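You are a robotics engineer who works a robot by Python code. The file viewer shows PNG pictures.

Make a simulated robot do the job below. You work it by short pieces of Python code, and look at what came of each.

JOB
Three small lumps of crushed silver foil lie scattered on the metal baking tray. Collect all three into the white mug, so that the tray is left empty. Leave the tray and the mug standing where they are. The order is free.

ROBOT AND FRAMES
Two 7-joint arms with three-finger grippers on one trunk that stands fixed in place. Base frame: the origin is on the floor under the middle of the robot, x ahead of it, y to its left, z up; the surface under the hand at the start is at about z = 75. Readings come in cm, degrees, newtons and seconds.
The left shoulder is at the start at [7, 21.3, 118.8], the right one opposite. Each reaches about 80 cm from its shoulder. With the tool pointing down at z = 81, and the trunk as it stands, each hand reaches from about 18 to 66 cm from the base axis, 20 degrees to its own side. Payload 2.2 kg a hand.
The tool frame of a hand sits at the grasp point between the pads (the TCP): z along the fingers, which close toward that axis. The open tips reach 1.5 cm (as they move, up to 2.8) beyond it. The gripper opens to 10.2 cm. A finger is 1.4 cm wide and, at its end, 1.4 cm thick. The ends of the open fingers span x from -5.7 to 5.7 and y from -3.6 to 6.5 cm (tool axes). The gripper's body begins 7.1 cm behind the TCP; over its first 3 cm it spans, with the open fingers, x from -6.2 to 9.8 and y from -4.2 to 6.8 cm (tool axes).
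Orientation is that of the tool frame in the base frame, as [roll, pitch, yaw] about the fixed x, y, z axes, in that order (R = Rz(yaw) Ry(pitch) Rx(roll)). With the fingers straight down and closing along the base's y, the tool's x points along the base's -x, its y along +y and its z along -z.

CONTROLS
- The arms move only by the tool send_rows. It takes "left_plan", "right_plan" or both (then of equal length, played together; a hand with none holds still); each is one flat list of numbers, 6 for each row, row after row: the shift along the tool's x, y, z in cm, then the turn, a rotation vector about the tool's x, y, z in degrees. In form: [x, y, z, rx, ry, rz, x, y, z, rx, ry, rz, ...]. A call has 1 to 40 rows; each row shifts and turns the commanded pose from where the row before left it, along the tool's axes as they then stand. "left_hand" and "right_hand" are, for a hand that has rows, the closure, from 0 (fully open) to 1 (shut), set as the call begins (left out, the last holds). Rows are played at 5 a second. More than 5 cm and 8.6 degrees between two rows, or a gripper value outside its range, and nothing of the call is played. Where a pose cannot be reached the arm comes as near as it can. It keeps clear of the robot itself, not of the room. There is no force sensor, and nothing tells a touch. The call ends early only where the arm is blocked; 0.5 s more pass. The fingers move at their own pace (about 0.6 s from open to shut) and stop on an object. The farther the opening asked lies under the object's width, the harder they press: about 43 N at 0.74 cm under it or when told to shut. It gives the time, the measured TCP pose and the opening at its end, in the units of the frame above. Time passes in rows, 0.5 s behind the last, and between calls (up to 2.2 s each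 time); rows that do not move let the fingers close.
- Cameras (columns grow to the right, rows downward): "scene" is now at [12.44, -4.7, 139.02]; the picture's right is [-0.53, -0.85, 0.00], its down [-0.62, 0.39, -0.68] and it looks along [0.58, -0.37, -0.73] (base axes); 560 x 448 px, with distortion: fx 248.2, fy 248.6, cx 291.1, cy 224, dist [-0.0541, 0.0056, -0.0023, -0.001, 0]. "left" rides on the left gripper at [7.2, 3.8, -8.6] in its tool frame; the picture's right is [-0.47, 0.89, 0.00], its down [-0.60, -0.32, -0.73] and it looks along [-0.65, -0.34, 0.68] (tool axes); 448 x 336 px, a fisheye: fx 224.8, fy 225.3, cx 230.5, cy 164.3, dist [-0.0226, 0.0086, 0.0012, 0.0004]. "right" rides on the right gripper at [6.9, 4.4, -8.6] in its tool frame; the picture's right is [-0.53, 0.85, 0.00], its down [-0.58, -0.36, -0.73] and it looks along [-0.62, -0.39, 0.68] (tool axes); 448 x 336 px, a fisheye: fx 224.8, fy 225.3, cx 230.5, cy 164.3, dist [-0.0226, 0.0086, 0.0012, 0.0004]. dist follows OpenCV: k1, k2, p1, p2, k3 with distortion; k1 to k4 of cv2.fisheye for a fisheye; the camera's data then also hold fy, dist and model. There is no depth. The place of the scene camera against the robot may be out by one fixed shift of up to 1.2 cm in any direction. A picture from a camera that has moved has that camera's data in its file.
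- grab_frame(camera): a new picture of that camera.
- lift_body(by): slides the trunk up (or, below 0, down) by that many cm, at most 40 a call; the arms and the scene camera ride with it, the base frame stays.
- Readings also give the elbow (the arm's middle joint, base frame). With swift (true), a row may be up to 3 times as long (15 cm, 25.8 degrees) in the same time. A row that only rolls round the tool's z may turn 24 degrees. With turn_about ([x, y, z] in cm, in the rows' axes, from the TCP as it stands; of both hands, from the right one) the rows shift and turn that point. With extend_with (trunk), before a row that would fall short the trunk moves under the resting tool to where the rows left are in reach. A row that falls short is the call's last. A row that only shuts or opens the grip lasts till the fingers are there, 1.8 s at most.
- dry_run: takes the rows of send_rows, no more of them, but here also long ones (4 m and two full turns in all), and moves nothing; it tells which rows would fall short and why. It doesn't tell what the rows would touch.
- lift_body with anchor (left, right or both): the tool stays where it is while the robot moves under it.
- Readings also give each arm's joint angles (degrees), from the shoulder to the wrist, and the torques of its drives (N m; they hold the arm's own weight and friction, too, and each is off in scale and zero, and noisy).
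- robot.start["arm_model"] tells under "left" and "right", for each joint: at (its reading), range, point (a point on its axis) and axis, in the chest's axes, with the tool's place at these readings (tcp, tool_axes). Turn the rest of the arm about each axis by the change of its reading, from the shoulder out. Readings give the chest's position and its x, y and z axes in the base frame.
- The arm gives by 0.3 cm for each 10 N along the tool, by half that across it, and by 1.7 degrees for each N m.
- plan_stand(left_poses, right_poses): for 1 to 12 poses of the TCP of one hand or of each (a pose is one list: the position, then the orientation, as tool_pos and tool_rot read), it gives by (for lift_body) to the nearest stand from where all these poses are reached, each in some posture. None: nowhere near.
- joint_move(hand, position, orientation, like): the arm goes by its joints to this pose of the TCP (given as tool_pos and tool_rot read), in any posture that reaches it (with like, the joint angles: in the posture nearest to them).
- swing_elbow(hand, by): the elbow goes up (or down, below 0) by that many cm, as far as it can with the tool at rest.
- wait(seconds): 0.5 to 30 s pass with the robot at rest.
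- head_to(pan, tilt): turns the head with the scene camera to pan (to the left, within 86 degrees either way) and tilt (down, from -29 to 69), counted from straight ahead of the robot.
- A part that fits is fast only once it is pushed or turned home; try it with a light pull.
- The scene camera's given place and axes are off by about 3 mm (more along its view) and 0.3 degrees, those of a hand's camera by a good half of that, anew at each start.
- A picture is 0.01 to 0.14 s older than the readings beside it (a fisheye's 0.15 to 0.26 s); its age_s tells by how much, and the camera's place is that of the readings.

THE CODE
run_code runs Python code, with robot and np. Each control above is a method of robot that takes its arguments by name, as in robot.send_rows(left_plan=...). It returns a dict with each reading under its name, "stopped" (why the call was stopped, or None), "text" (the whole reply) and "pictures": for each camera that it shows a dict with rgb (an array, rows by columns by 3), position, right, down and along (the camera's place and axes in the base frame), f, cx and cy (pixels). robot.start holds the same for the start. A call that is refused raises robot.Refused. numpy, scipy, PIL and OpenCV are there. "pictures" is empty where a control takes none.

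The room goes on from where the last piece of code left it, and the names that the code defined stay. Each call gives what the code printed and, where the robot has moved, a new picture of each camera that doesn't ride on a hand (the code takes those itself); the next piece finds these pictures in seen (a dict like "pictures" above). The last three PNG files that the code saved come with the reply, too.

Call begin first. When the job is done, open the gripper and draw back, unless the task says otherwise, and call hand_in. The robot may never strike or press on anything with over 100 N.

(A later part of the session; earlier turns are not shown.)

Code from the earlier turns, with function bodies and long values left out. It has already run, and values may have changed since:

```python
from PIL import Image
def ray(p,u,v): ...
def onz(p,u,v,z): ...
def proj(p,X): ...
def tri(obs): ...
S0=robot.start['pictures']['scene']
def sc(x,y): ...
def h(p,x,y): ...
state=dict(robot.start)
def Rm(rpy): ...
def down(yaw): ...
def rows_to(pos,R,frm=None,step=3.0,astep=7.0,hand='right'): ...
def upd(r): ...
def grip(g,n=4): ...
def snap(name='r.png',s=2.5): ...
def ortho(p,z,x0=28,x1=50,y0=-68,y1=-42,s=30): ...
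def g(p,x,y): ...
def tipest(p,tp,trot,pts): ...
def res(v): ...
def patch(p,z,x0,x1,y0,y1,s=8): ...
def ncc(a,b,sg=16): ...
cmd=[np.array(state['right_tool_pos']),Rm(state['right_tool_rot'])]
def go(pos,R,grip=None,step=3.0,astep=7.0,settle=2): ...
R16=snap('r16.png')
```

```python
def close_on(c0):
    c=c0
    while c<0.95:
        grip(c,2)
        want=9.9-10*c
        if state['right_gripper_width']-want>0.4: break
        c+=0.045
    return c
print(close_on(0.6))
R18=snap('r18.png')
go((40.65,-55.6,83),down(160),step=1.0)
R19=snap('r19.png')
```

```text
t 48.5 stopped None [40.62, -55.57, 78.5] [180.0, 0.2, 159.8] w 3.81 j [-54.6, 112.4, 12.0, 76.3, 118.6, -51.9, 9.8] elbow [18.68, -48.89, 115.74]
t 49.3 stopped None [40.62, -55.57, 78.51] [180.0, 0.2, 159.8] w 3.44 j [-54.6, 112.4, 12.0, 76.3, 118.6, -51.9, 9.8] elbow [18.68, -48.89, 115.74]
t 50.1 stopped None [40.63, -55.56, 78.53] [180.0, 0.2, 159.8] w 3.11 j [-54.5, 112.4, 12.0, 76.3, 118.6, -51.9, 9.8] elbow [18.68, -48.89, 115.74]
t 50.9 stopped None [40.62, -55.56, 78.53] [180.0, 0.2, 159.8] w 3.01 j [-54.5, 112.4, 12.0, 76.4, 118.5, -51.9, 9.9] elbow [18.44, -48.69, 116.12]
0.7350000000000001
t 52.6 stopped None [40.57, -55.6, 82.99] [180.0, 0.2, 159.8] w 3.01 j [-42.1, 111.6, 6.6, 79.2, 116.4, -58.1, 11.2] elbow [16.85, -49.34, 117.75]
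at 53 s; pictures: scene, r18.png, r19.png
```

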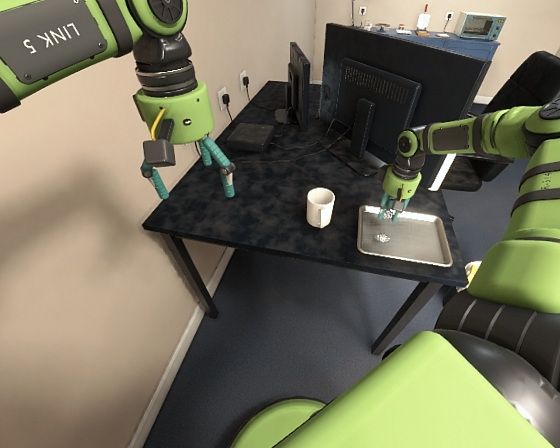

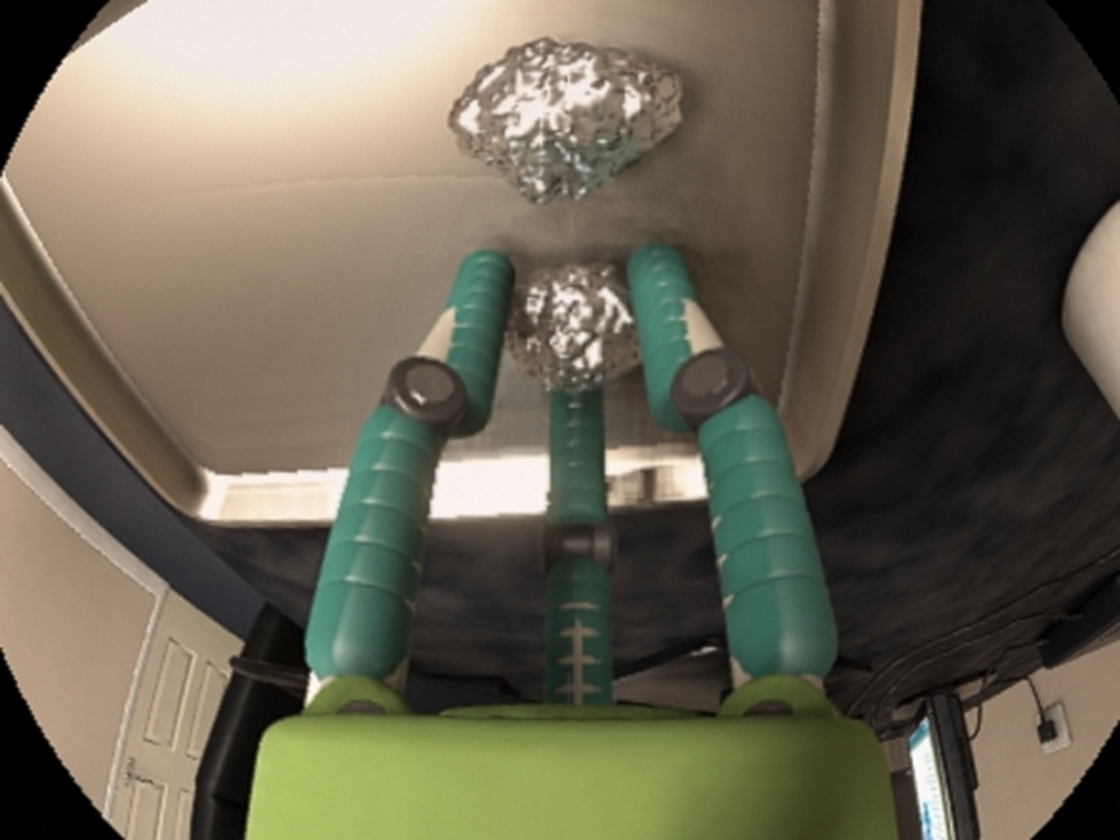

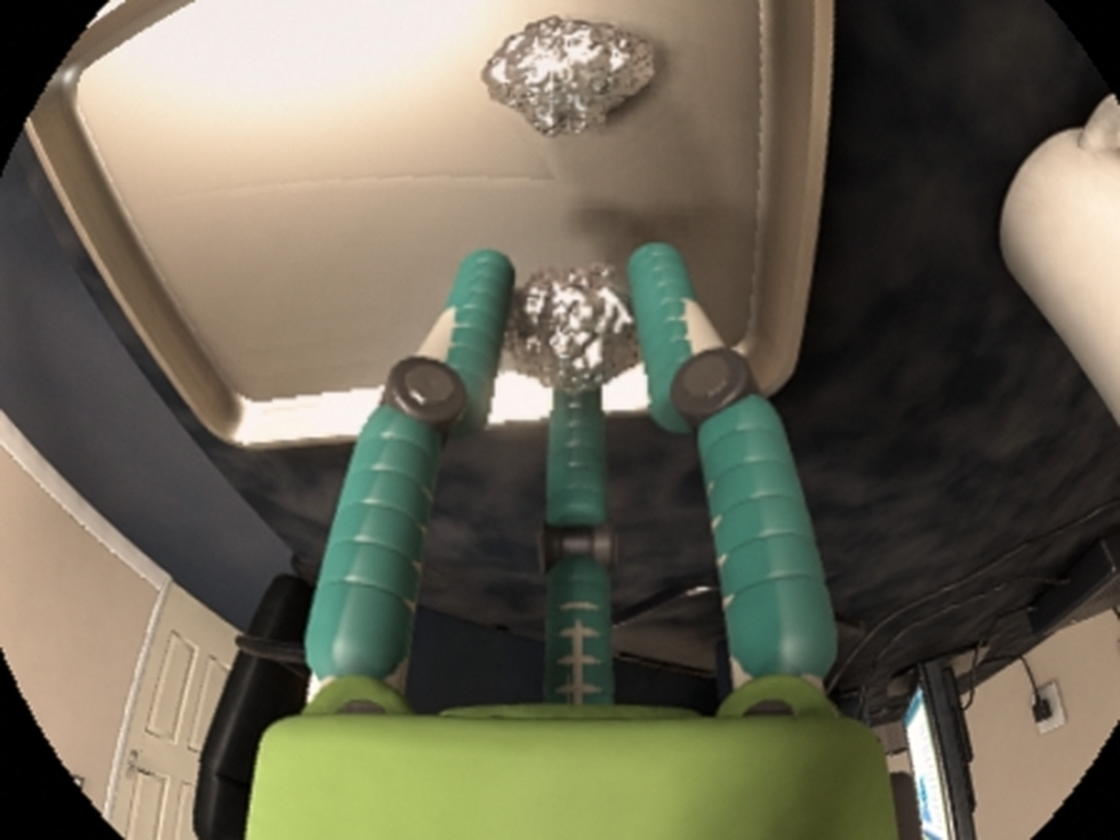

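```python
go((40.65,-55.6,93),down(165),step=2.0,settle=0)
go((54.6,-41.5,93),down(180),step=2.0)
print(robot.dry_run(right_plan=rows_to((54.65,-41.5,86.5),down(180),frm=tuple(cmd),step=1))['text'])
go((54.6,-41.5,88.5),down(180),step=1.0)
R20=snap('r20.png')
Image.fromarray(ortho(R20,84.45,x0=47,x1=62,y0=-49,y1=-34,s=50)).save('o.png')
```

```text
t 54.1 stopped None [40.44, -55.7, 93.0] [-180.0, 0.1, 164.7] w 3.01 j [-22.1, 112.3, 2.3, 80.3, 114.8, -73.8, 6.9] elbow [14.06, -49.36, 120.76]
t 56.8 stopped None [54.5, -41.58, 92.91] [180.0, 0.1, -180.0] w 3.01 j [-56.0, 137.6, 27.9, 66.2, 129.8, -69.9, 2.7] elbow [27.66, -40.37, 122.14]
every row is in reach
t 58.2 stopped None [54.53, -41.47, 88.57] [180.0, 0.1, -179.9] w 3.01 j [-60.7, 138.1, 26.6, 66.8, 130.5, -63.8, 2.8] elbow [28.45, -40.57, 120.34]
at 58 s; pictures: scene, r20.png, o.png
```

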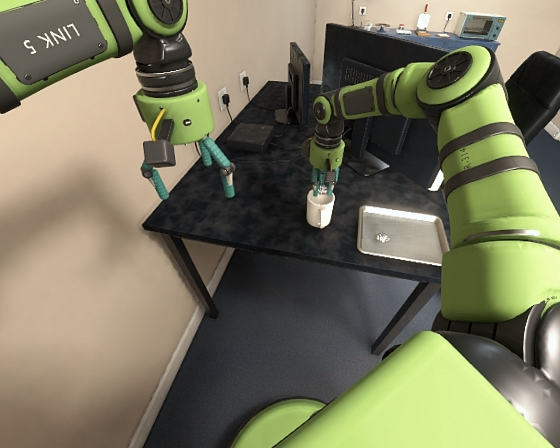

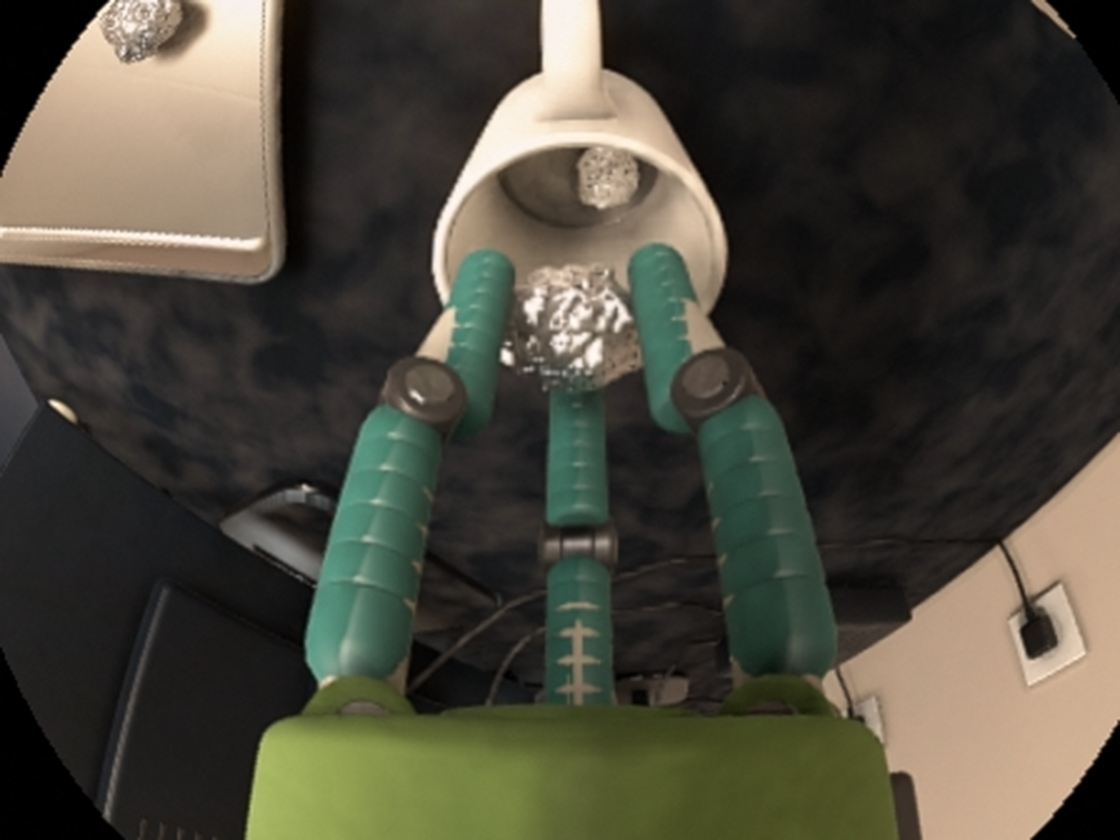

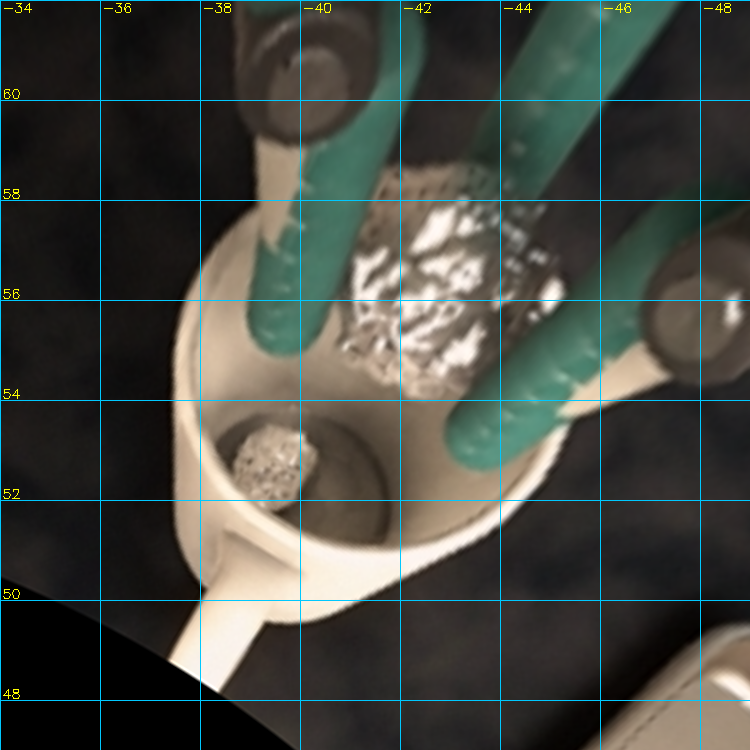

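```python
go((54.65,-41.5,86.6),down(180),step=0.7)
grip(0.605,5)
R21=snap('r21.png')
go((54.65,-41.5,93),down(180),step=1.5)
R22=snap('r22.png')
```

```text
t 59.3 stopped None [54.56, -41.48, 86.71] [180.0, 0.1, -179.9] w 3.01 j [-63.5, 138.2, 27.1, 66.2, 130.3, -61.8, 2.6] elbow [29.1, -40.44, 119.55]
t 60.7 stopped None [54.54, -41.49, 86.7] [180.0, 0.1, -179.9] w 3.8 j [-63.4, 138.1, 27.0, 66.3, 130.3, -61.8, 2.7] elbow [29.1, -40.44, 119.55]
t 62.2 stopped None [54.42, -41.49, 93.13] [180.0, 0.2, -180.0] w 3.8 j [-55.5, 137.8, 27.3, 67.0, 130.1, -69.4, 3.0] elbow [27.43, -40.48, 122.16]
at 62 s; pictures: scene, r21.png, r22.png
```

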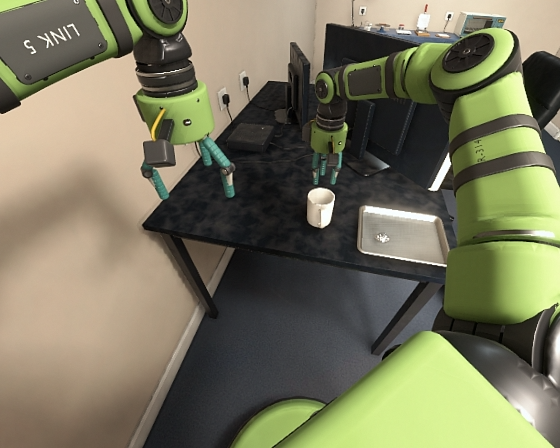

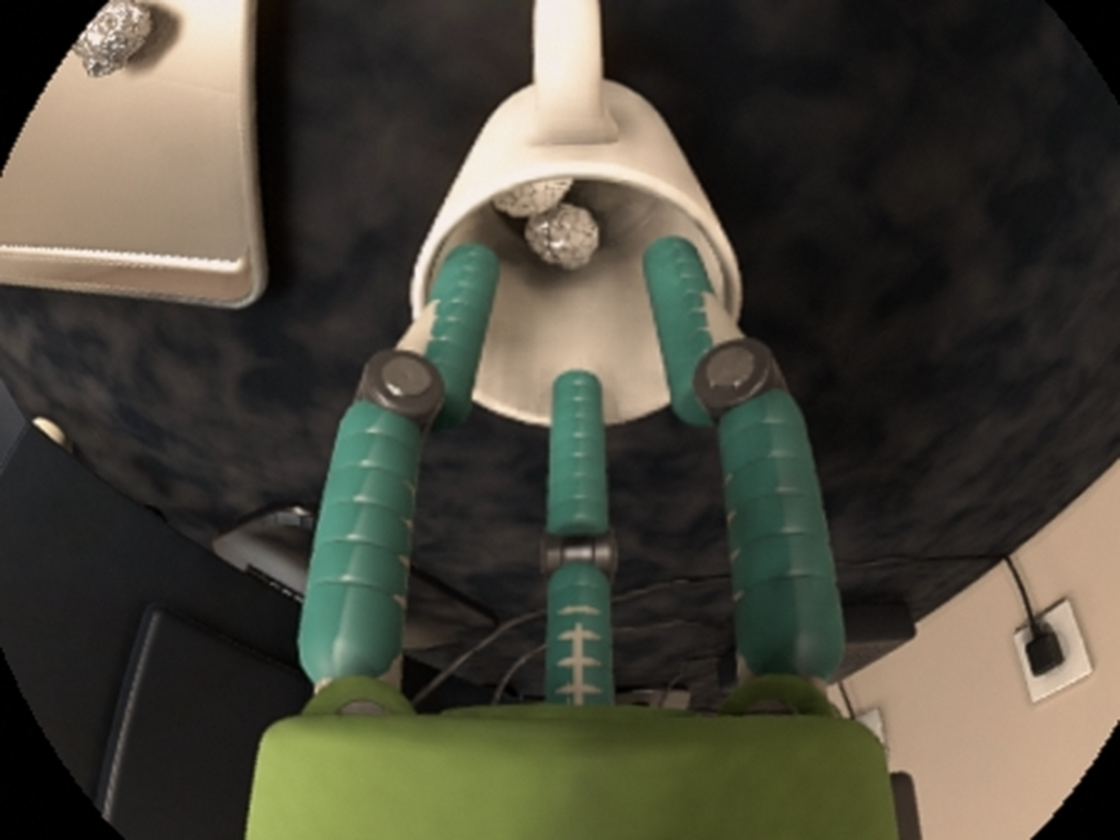

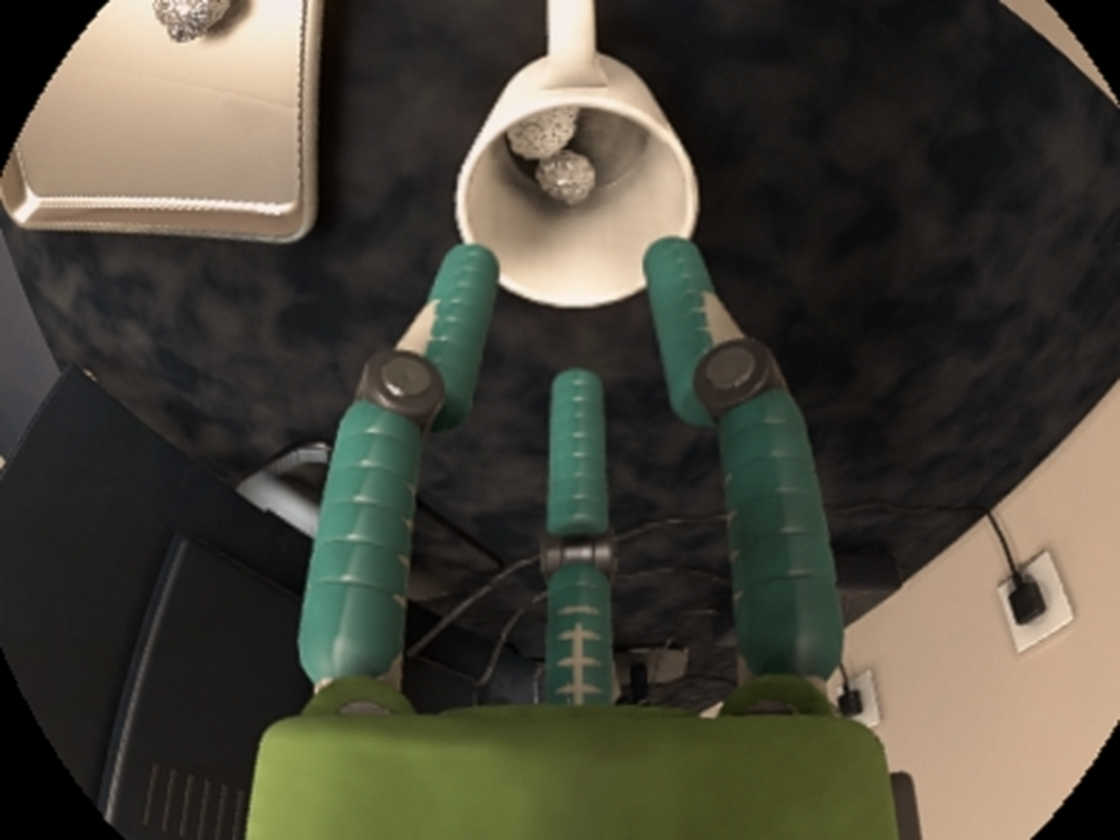

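```python
print(robot.dry_run(right_plan=rows_to((37.4,-51.8,92),down(220),frm=tuple(cmd),step=2)+rows_to((37.4,-51.8,78.5),down(220),frm=(np.array((37.4,-51.8,92)),down(220)),step=2))['text'])
go((37.4,-51.8,92),down(220),grip=0.41,step=2.0,settle=0)
go((37.4,-51.8,82.5),down(220),step=1.2)
R23=snap('r23.png')
Image.fromarray(ortho(R23,76.5)).save('o.png')
```

```text
every row is in reach
t 65.1 stopped None [37.43, -51.77, 92.03] [-180.0, 0.3, -140.0] w 5.77 j [3.6, 101.5, -10.5, 96.3, 100.8, -81.8, -35.8] elbow [9.43, -51.03, 116.56]
t 67.1 stopped None [37.37, -51.65, 82.49] [-180.0, 0.2, -140.0] w 5.77 j [-0.8, 87.7, -10.5, 94.7, 86.8, -78.8, -34.6] elbow [10.0, -51.4, 109.4]
at 67 s; pictures: scene, r23.png, o.png
```

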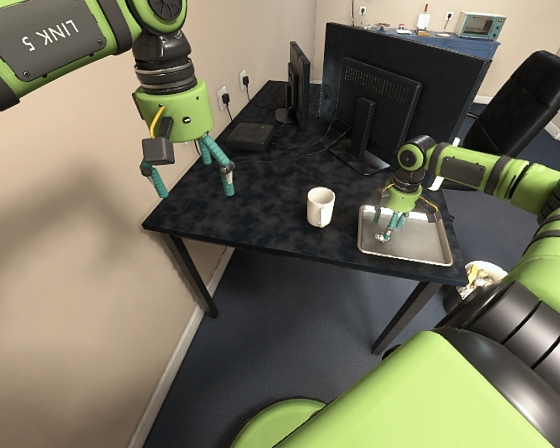

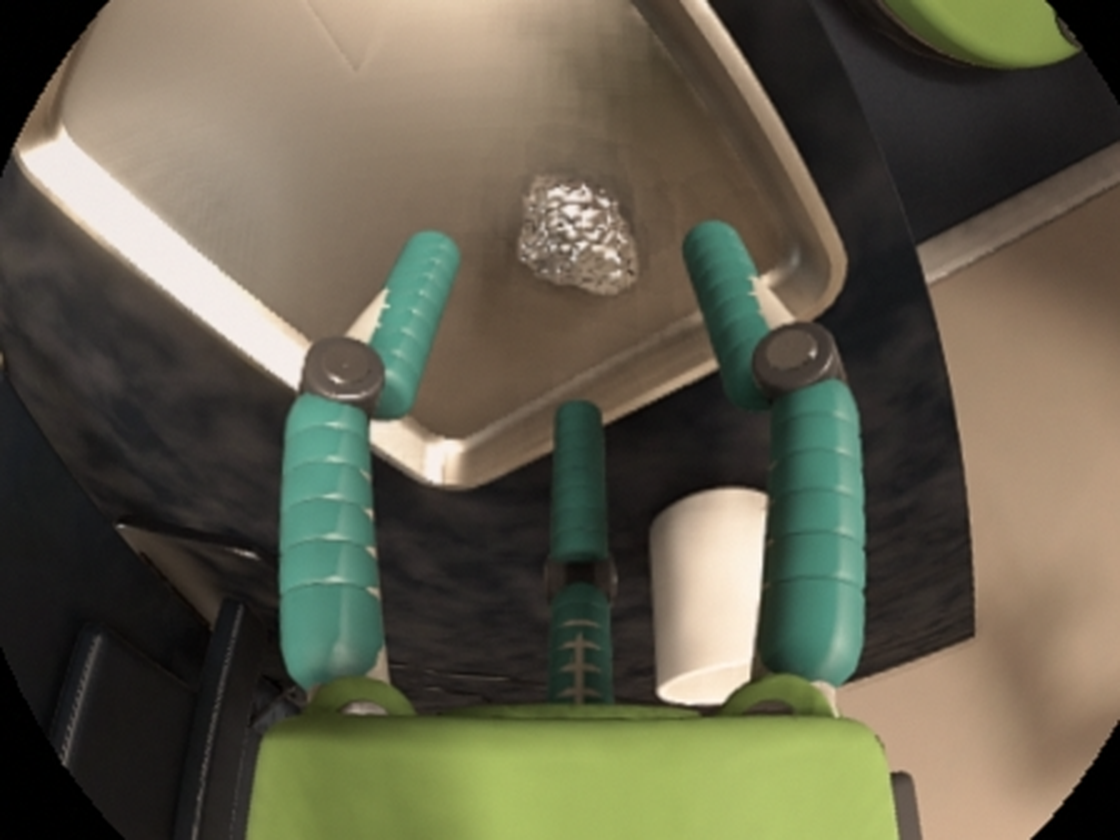

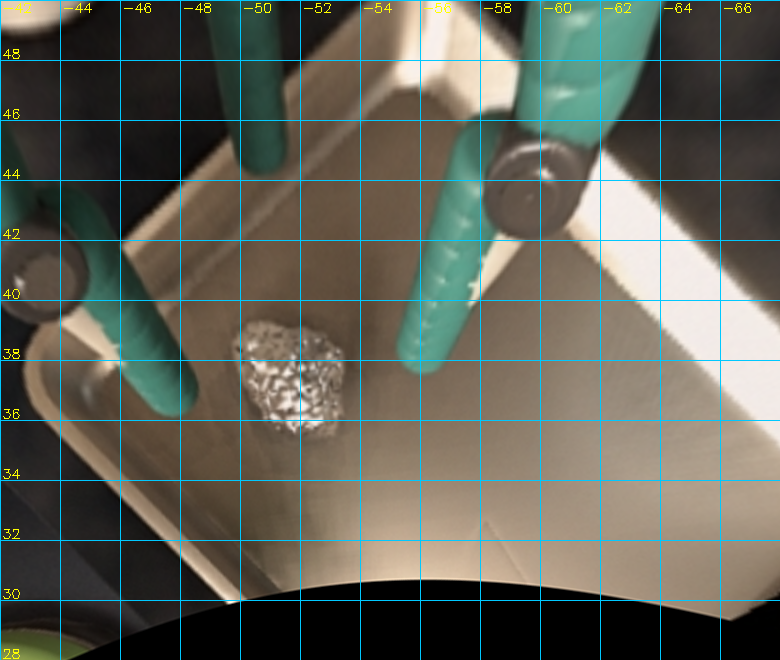

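```python
go((37.45,-51.85,78.5),down(220),step=0.7)
print(state['right_joint torques'])
R24=snap('r24.png')
```

```text
t 68.8 stopped None [37.34, -51.75, 78.44] [-179.9, 0.2, -140.2] w 5.77 j [1.2, 81.0, -12.9, 92.2, 80.4, -78.6, -35.6] elbow [9.82, -50.84, 105.92]
[7.25, 13.67, 7.36, 1.01, -0.11, 0.02, -0.06]
at 69 s; pictures: scene, r24.png
```

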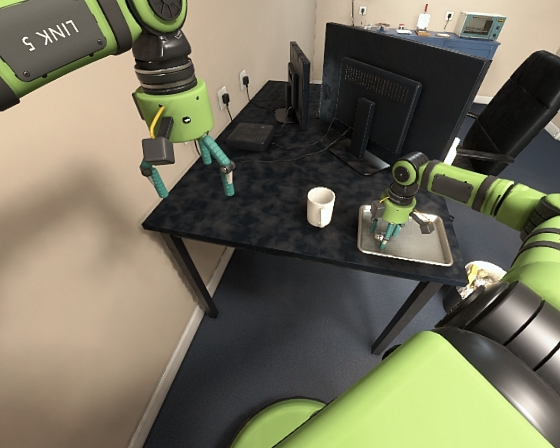

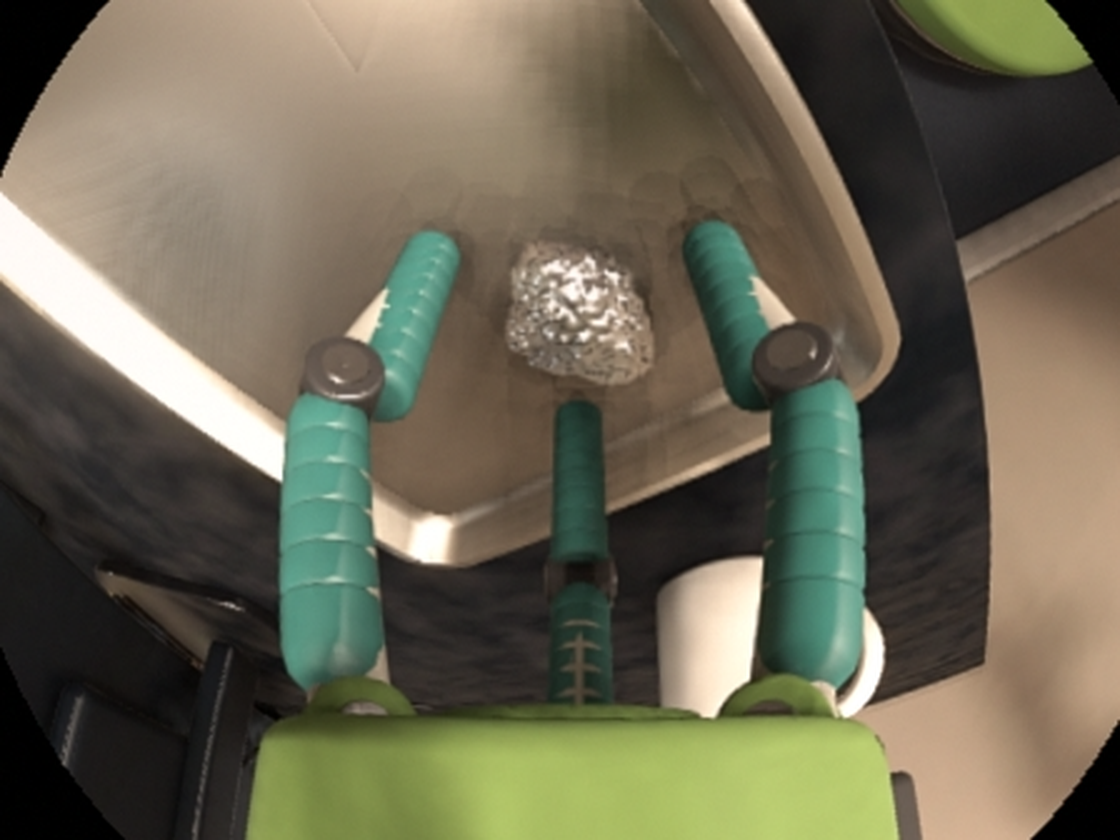

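```python
print(close_on(0.56))
R25=snap('r25.png')
go((37.45,-51.85,83),down(220),step=1.0)
R26=snap('r26.png')
```

```text
t 69.6 stopped None [37.34, -51.74, 78.43] [-179.9, 0.2, -140.2] w 4.31 j [1.2, 81.0, -12.9, 92.2, 80.4, -78.6, -35.6] elbow [9.82, -50.84, 105.92]
t 70.4 stopped None [37.34, -51.75, 78.44] [-179.9, 0.2, -140.2] w 3.78 j [1.2, 81.0, -12.9, 92.2, 80.4, -78.6, -35.6] elbow [9.82, -50.84, 105.92]
t 71.2 stopped None [37.34, -51.75, 78.44] [-179.9, 0.2, -140.2] w 3.41 j [1.2, 81.0, -12.9, 92.2, 80.4, -78.6, -35.6] elbow [9.82, -50.84, 105.92]
t 72.0 stopped None [37.34, -51.75, 78.44] [-179.9, 0.2, -140.2] w 3.09 j [1.2, 81.0, -12.9, 92.2, 80.4, -78.6, -35.6] elbow [9.82, -50.84, 105.92]
t 72.8 stopped None [37.34, -51.75, 78.43] [-179.9, 0.2, -140.2] w 3.03 j [1.2, 81.0, -12.9, 92.2, 80.4, -78.6, -35.6] elbow [9.82, -50.84, 105.92]
0.7400000000000002
t 74.3 stopped None [37.24, -51.83, 83.0] [-179.9, 0.2, -140.2] w 3.03 j [-1.2, 88.8, -10.2, 94.8, 87.8, -78.5, -34.7] elbow [9.87, -51.55, 109.64]
at 74 s; pictures: scene, r25.png, r26.png
```

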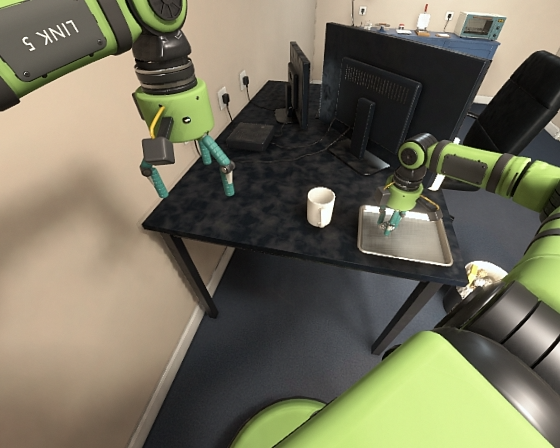

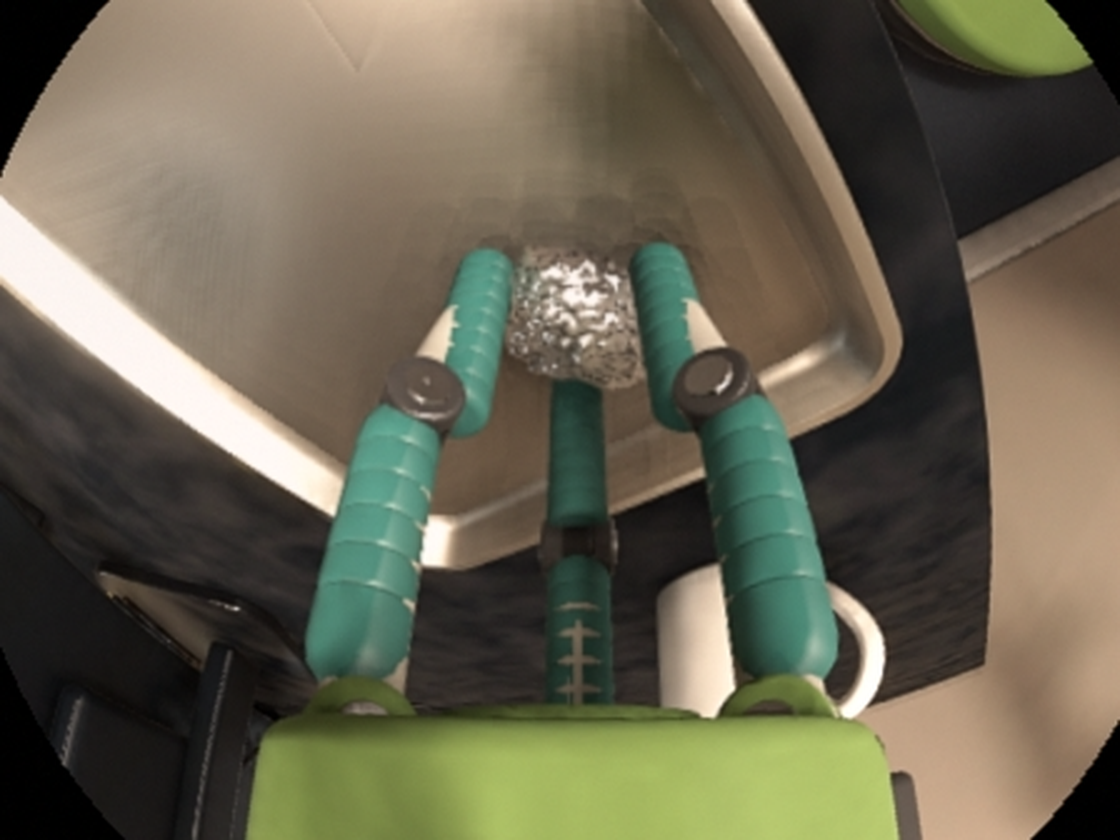

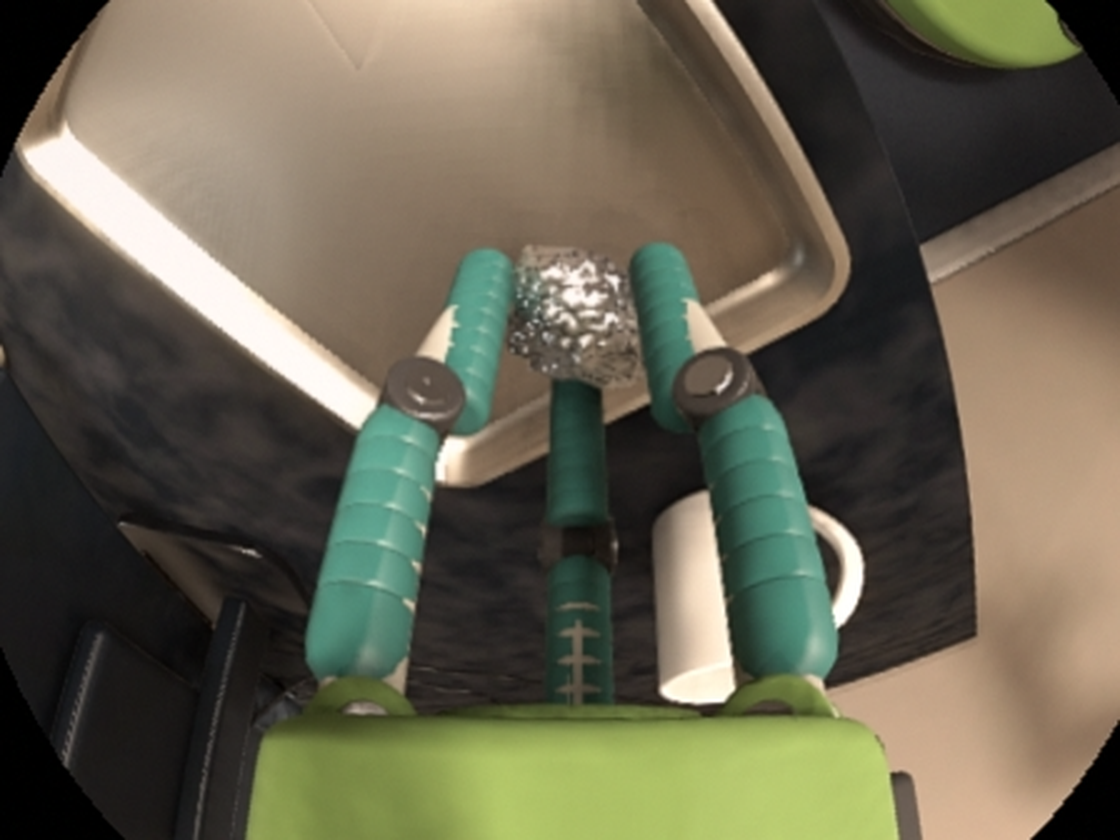

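```python
go((37.45,-51.85,93),down(210),step=2.0,settle=0)
print(robot.dry_run(right_plan=rows_to((54.7,-41.5,93),down(180),frm=tuple(cmd),step=2)+rows_to((54.7,-41.5,86.5),down(180),frm=(np.array((54.7,-41.5,93)),down(180)),step=1))['text'])
go((54.7,-41.5,93),down(180),step=2.0)
go((54.7,-41.5,88.5),down(180),step=1.0)
R27=snap('r27.png')
Image.fromarray(ortho(R27,84.45,x0=47,x1=62,y0=-49,y1=-34,s=50)).save('o.png')
```

```text
t 75.9 stopped None [37.56, -51.87, 93.02] [179.9, 0.1, -149.8] w 3.03 j [3.9, 100.4, -8.0, 95.7, 100.1, -85.0, -26.0] elbow [9.46, -51.08, 116.33]
every row is in reach
t 78.7 stopped None [54.5, -41.48, 93.06] [-179.8, 0.3, -179.9] w 3.03 j [-56.2, 137.2, 29.3, 66.3, 128.6, -70.6, 3.4] elbow [27.51, -40.51, 121.85]
t 80.4 stopped None [54.62, -41.48, 88.56] [-179.8, 0.2, -179.9] w 3.03 j [-61.4, 137.0, 29.5, 66.9, 127.7, -65.2, 4.0] elbow [28.37, -40.66, 120.06]
at 80 s; pictures: scene, r27.png, o.png
```

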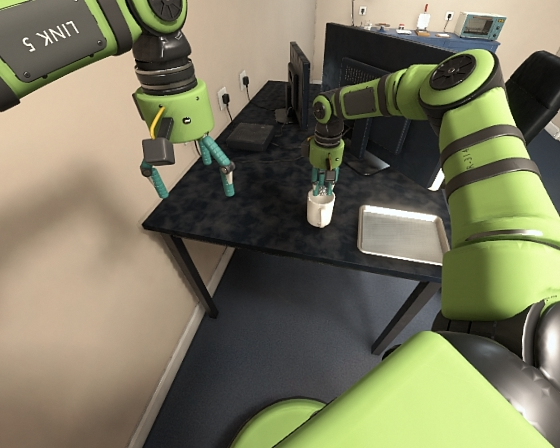

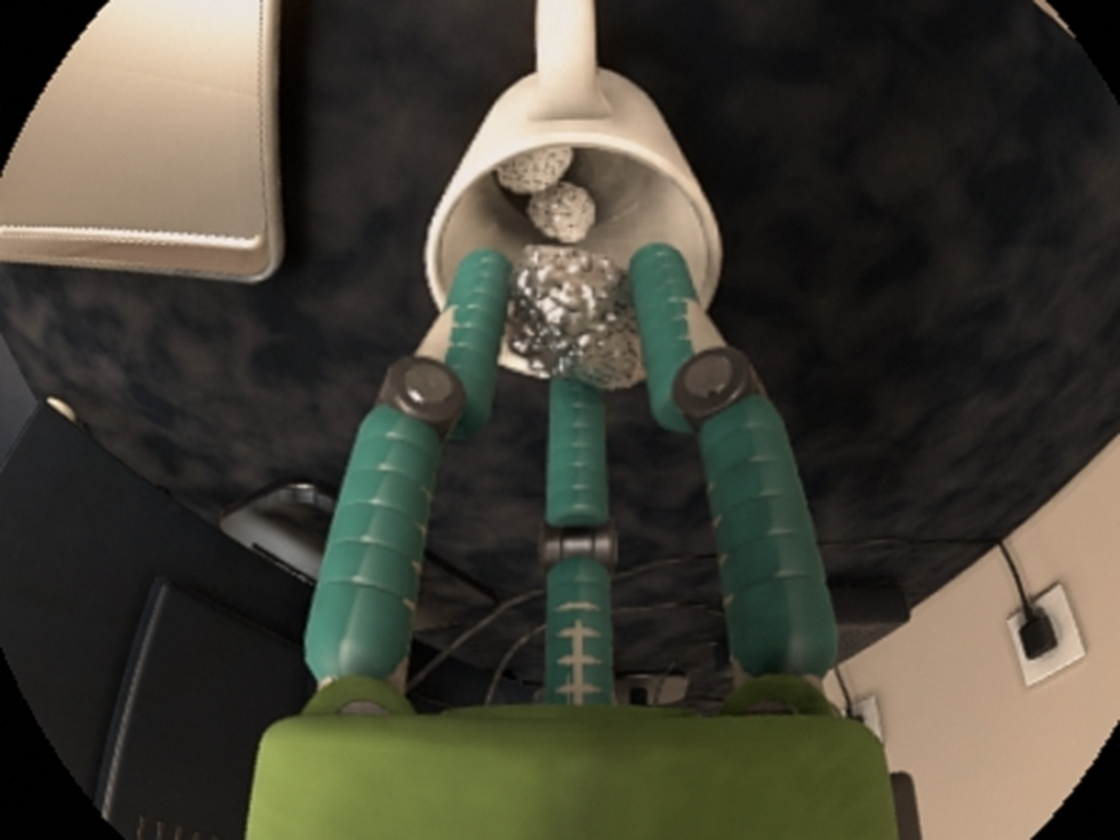

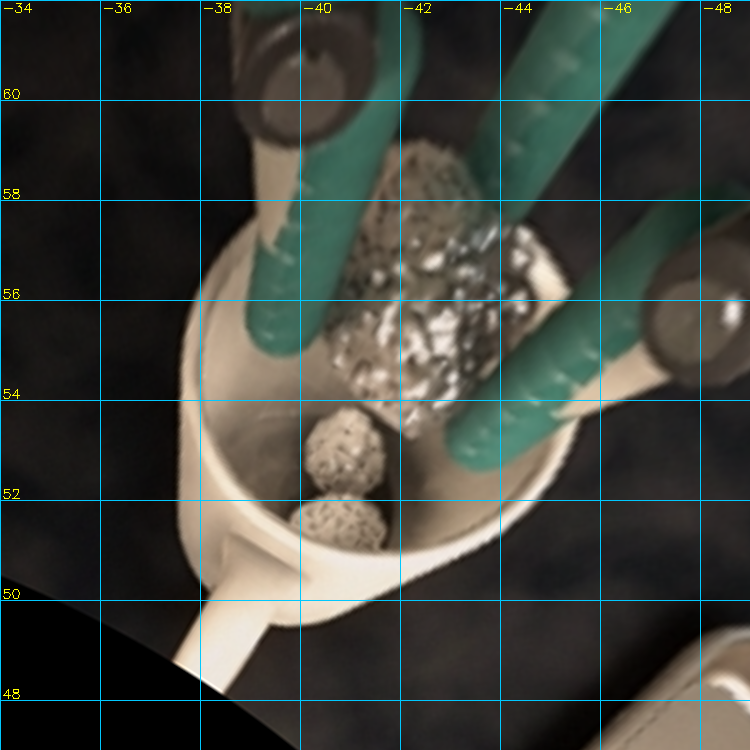

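```python
go((54.7,-41.6,86.6),down(180),step=0.7)
grip(0.6,5)
R28=snap('r28.png')
go((54.7,-41.6,94),down(180),step=1.5)
R29=snap('r29.png')
```

```text
t 81.4 stopped None [54.54, -41.39, 86.7] [-179.8, 0.3, -179.9] w 3.03 j [-63.9, 137.1, 29.8, 66.4, 127.5, -63.1, 3.9] elbow [28.85, -40.64, 119.02]
t 83.0 stopped None [54.61, -41.43, 86.67] [-179.8, 0.3, -179.9] w 3.85 j [-64.0, 137.1, 29.8, 66.5, 127.5, -63.0, 3.9] elbow [28.85, -40.64, 119.02]
t 84.6 stopped None [54.61, -41.59, 94.12] [-179.8, 0.3, -179.8] w 3.85 j [-55.5, 136.9, 30.4, 65.9, 127.8, -72.3, 3.4] elbow [27.26, -40.83, 122.01]
at 85 s; pictures: scene, r28.png, r29.png
```

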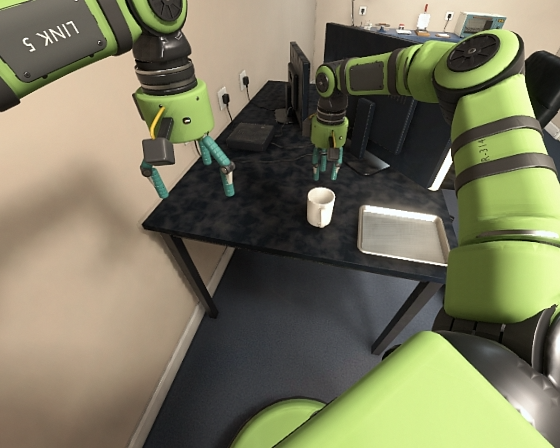

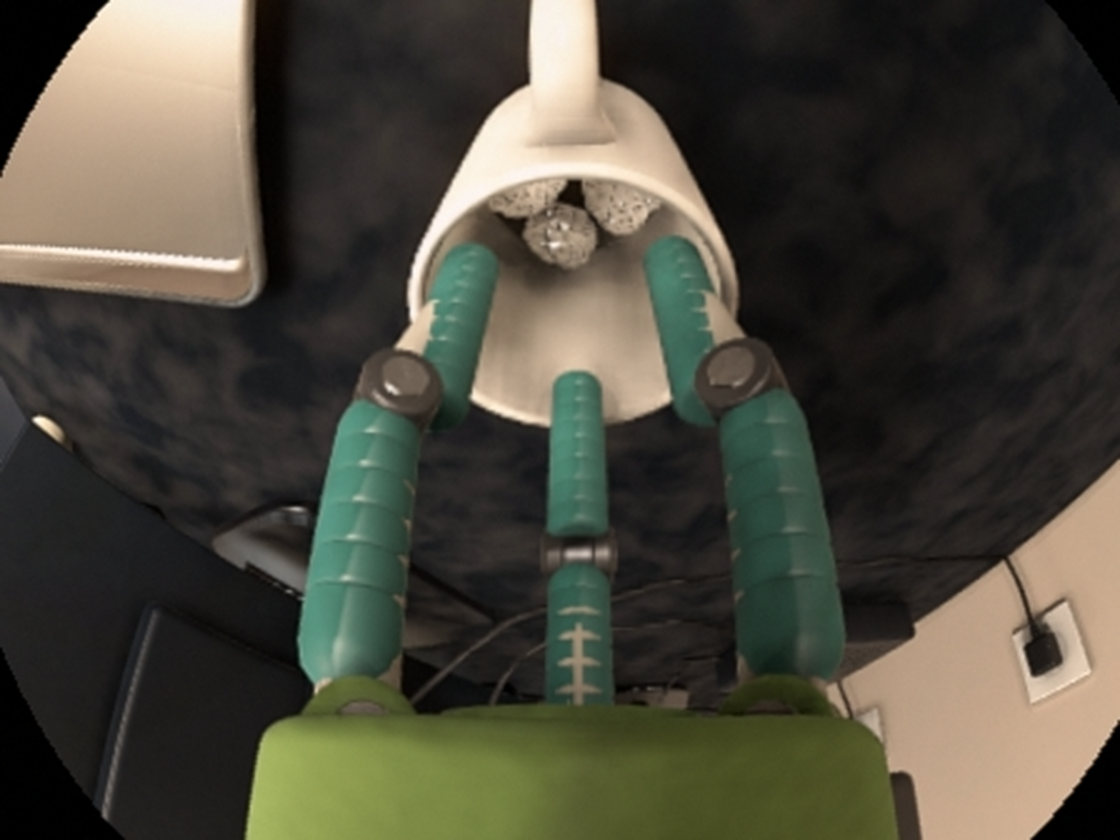

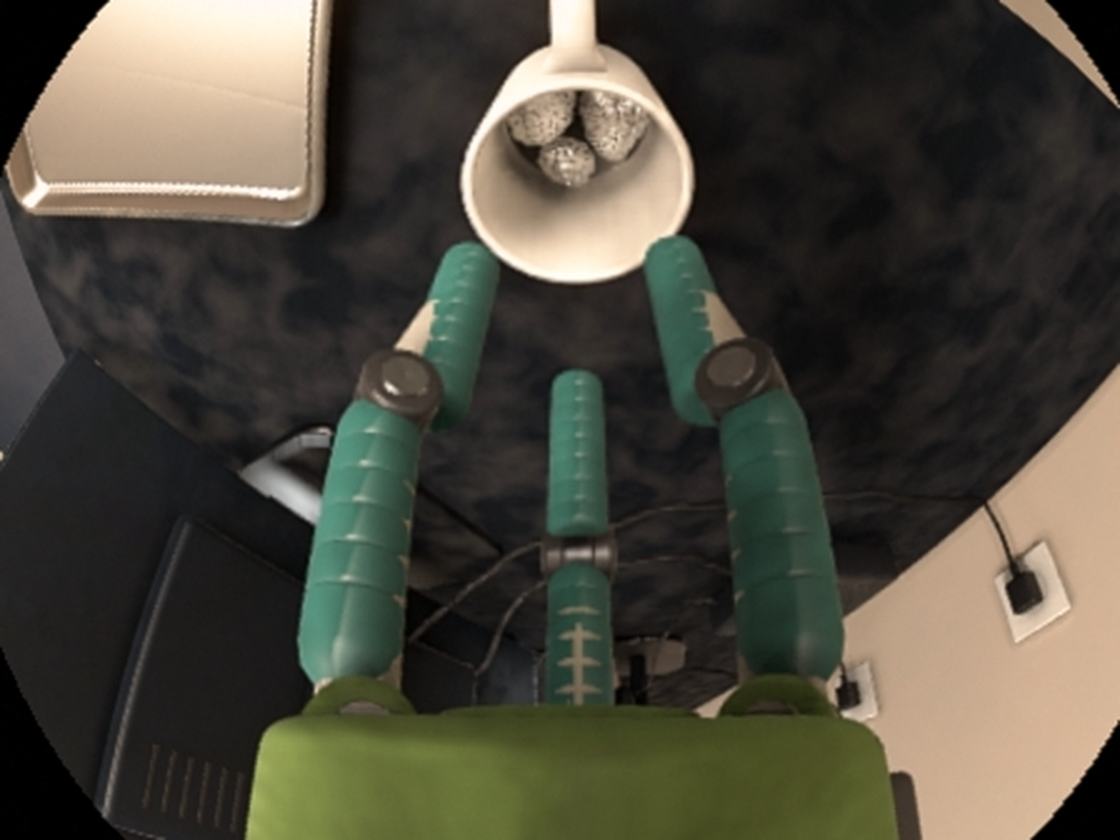

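```python
go((54.0,-41.6,101),down(180),grip=0.0,step=2.0)
R30=snap('r30.png')
go((35.8,-44.8,105.5),down(180),step=2.5)
upd(robot.lift_body(by=118.76-state['chest position'][2]))
upd(robot.wait(seconds=1.5))
R31=snap('r31.png')
S1=robot.grab_frame(camera='scene')['pictures']['scene']
a=np.hstack([S0['rgb'][170:310,280:470],S1['rgb'][170:310,280:470]])
Image.fromarray(a).resize((1520,560),Image.LANCZOS).save('cmp.png')
```

```text
t 86.0 stopped None [53.95, -41.62, 101.06] [-179.8, 0.3, -179.8] w 10.02 j [-47.6, 138.1, 29.4, 64.4, 129.8, -80.4, 2.2] elbow [26.22, -40.29, 125.1]
t 88.2 stopped None [35.74, -44.77, 105.62] [179.9, 0.2, 180.0] w 10.02 j [7.7, 111.0, 4.6, 104.3, 113.4, -96.4, 15.0] elbow [8.38, -49.27, 122.27]
t 89.8 stopped None [35.64, -44.79, 113.11] [179.9, 0.1, 180.0] w 10.02 j [7.5, 111.0, 5.0, 104.2, 113.4, -96.6, 15.0] elbow [8.33, -49.63, 130.13]
t 91.3 stopped None [35.61, -44.78, 113.16] [179.9, 0.1, 180.0] w 10.02 j [7.4, 111.0, 5.0, 104.1, 113.4, -96.6, 14.9] elbow [8.33, -49.63, 130.13]
at 91 s; pictures: scene, r30.png, r31.png, cmp.png
```

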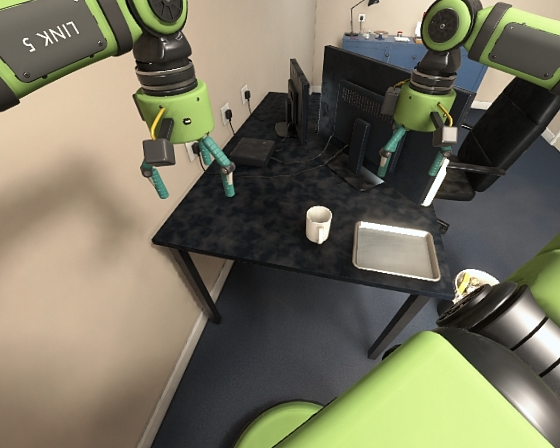

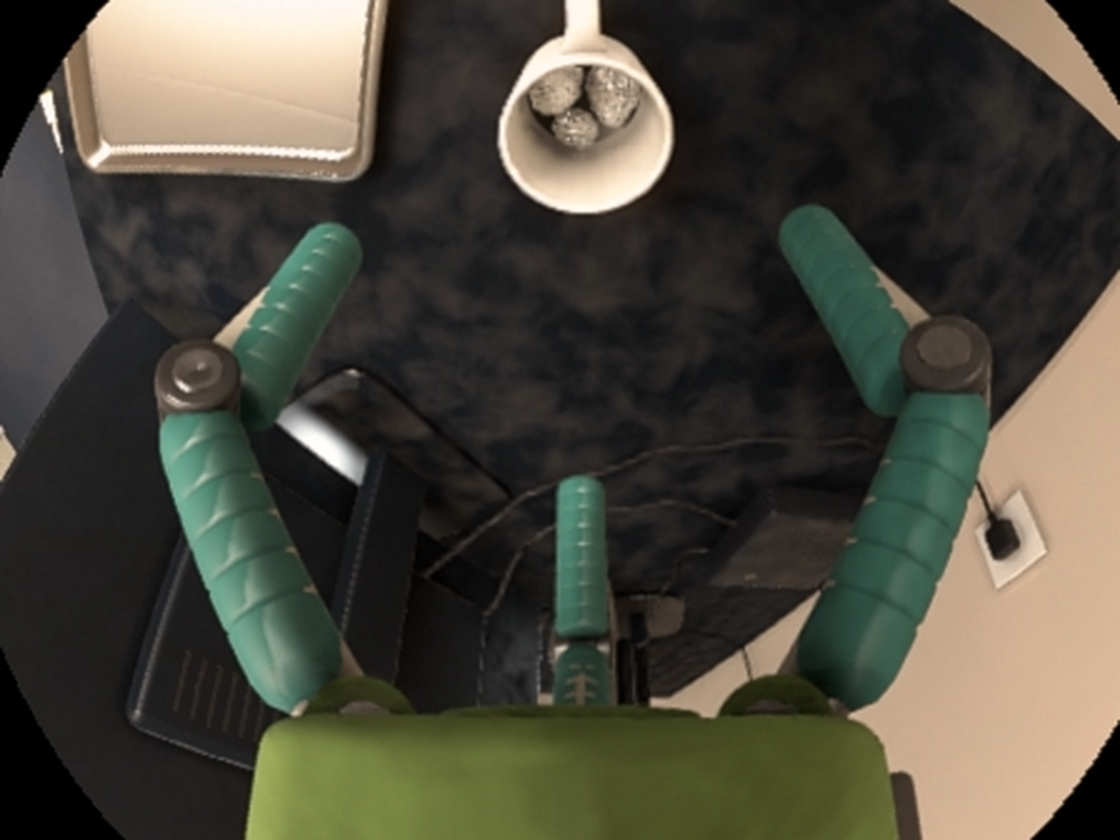

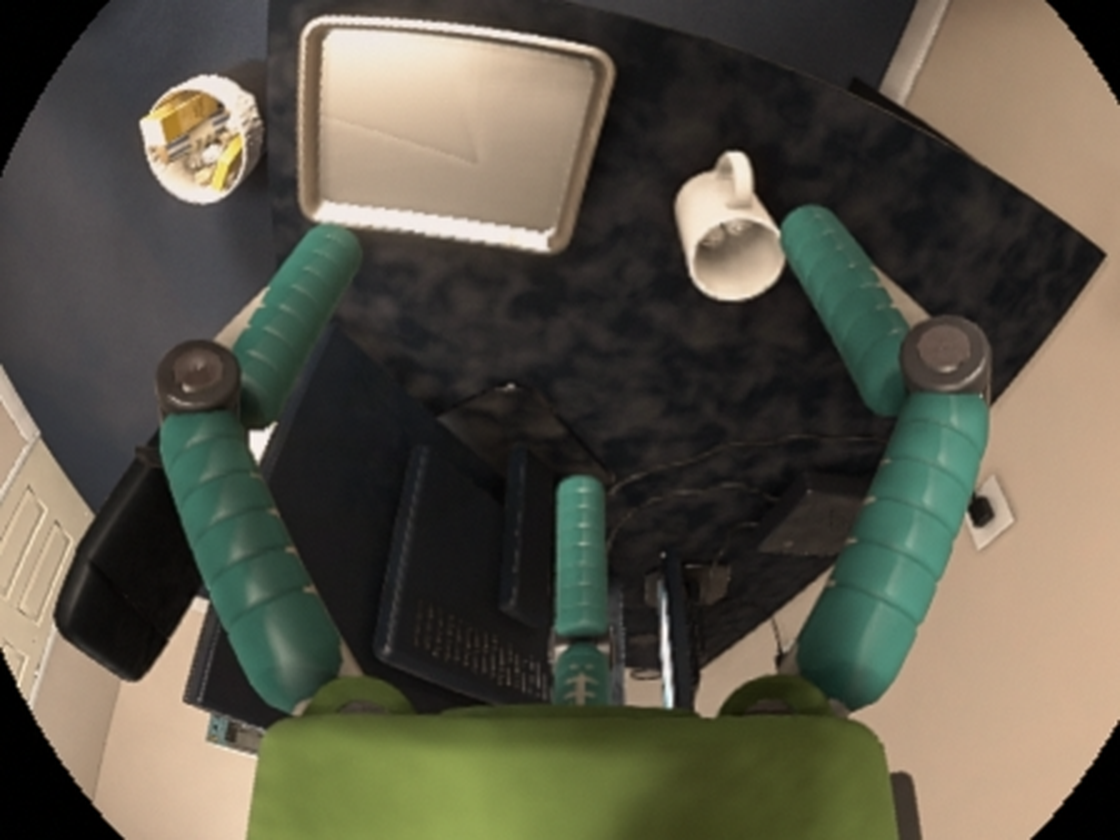

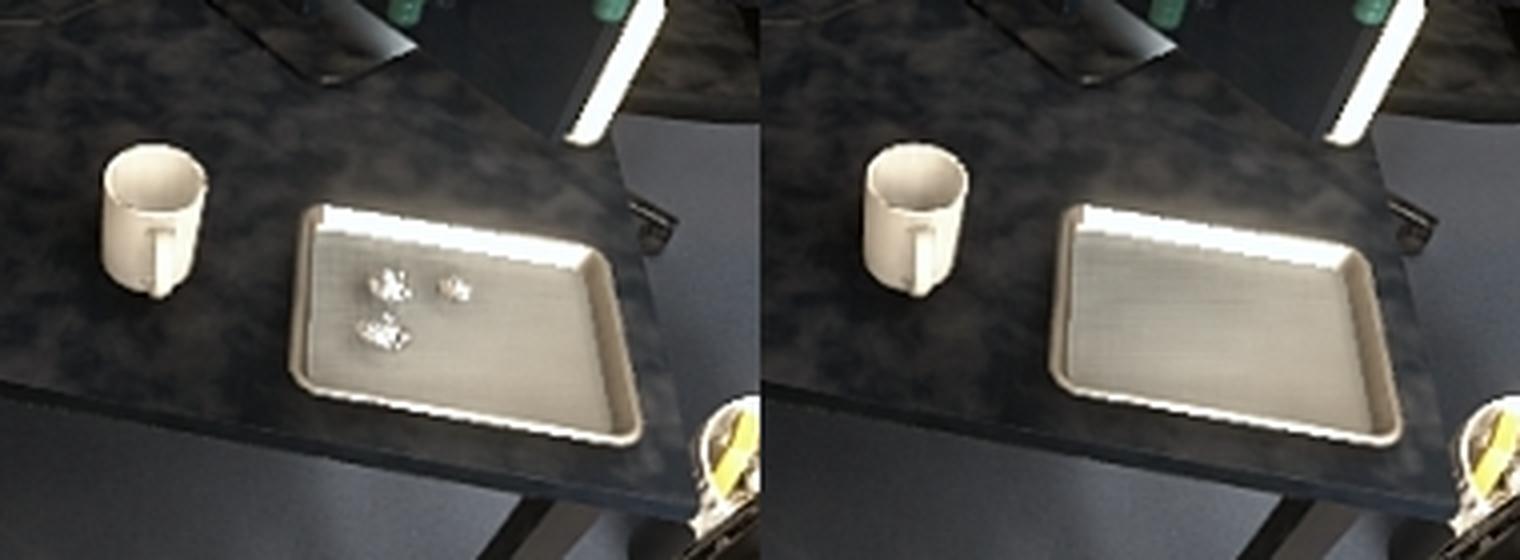

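Request:
hand_in()

```text
Handed in.
```

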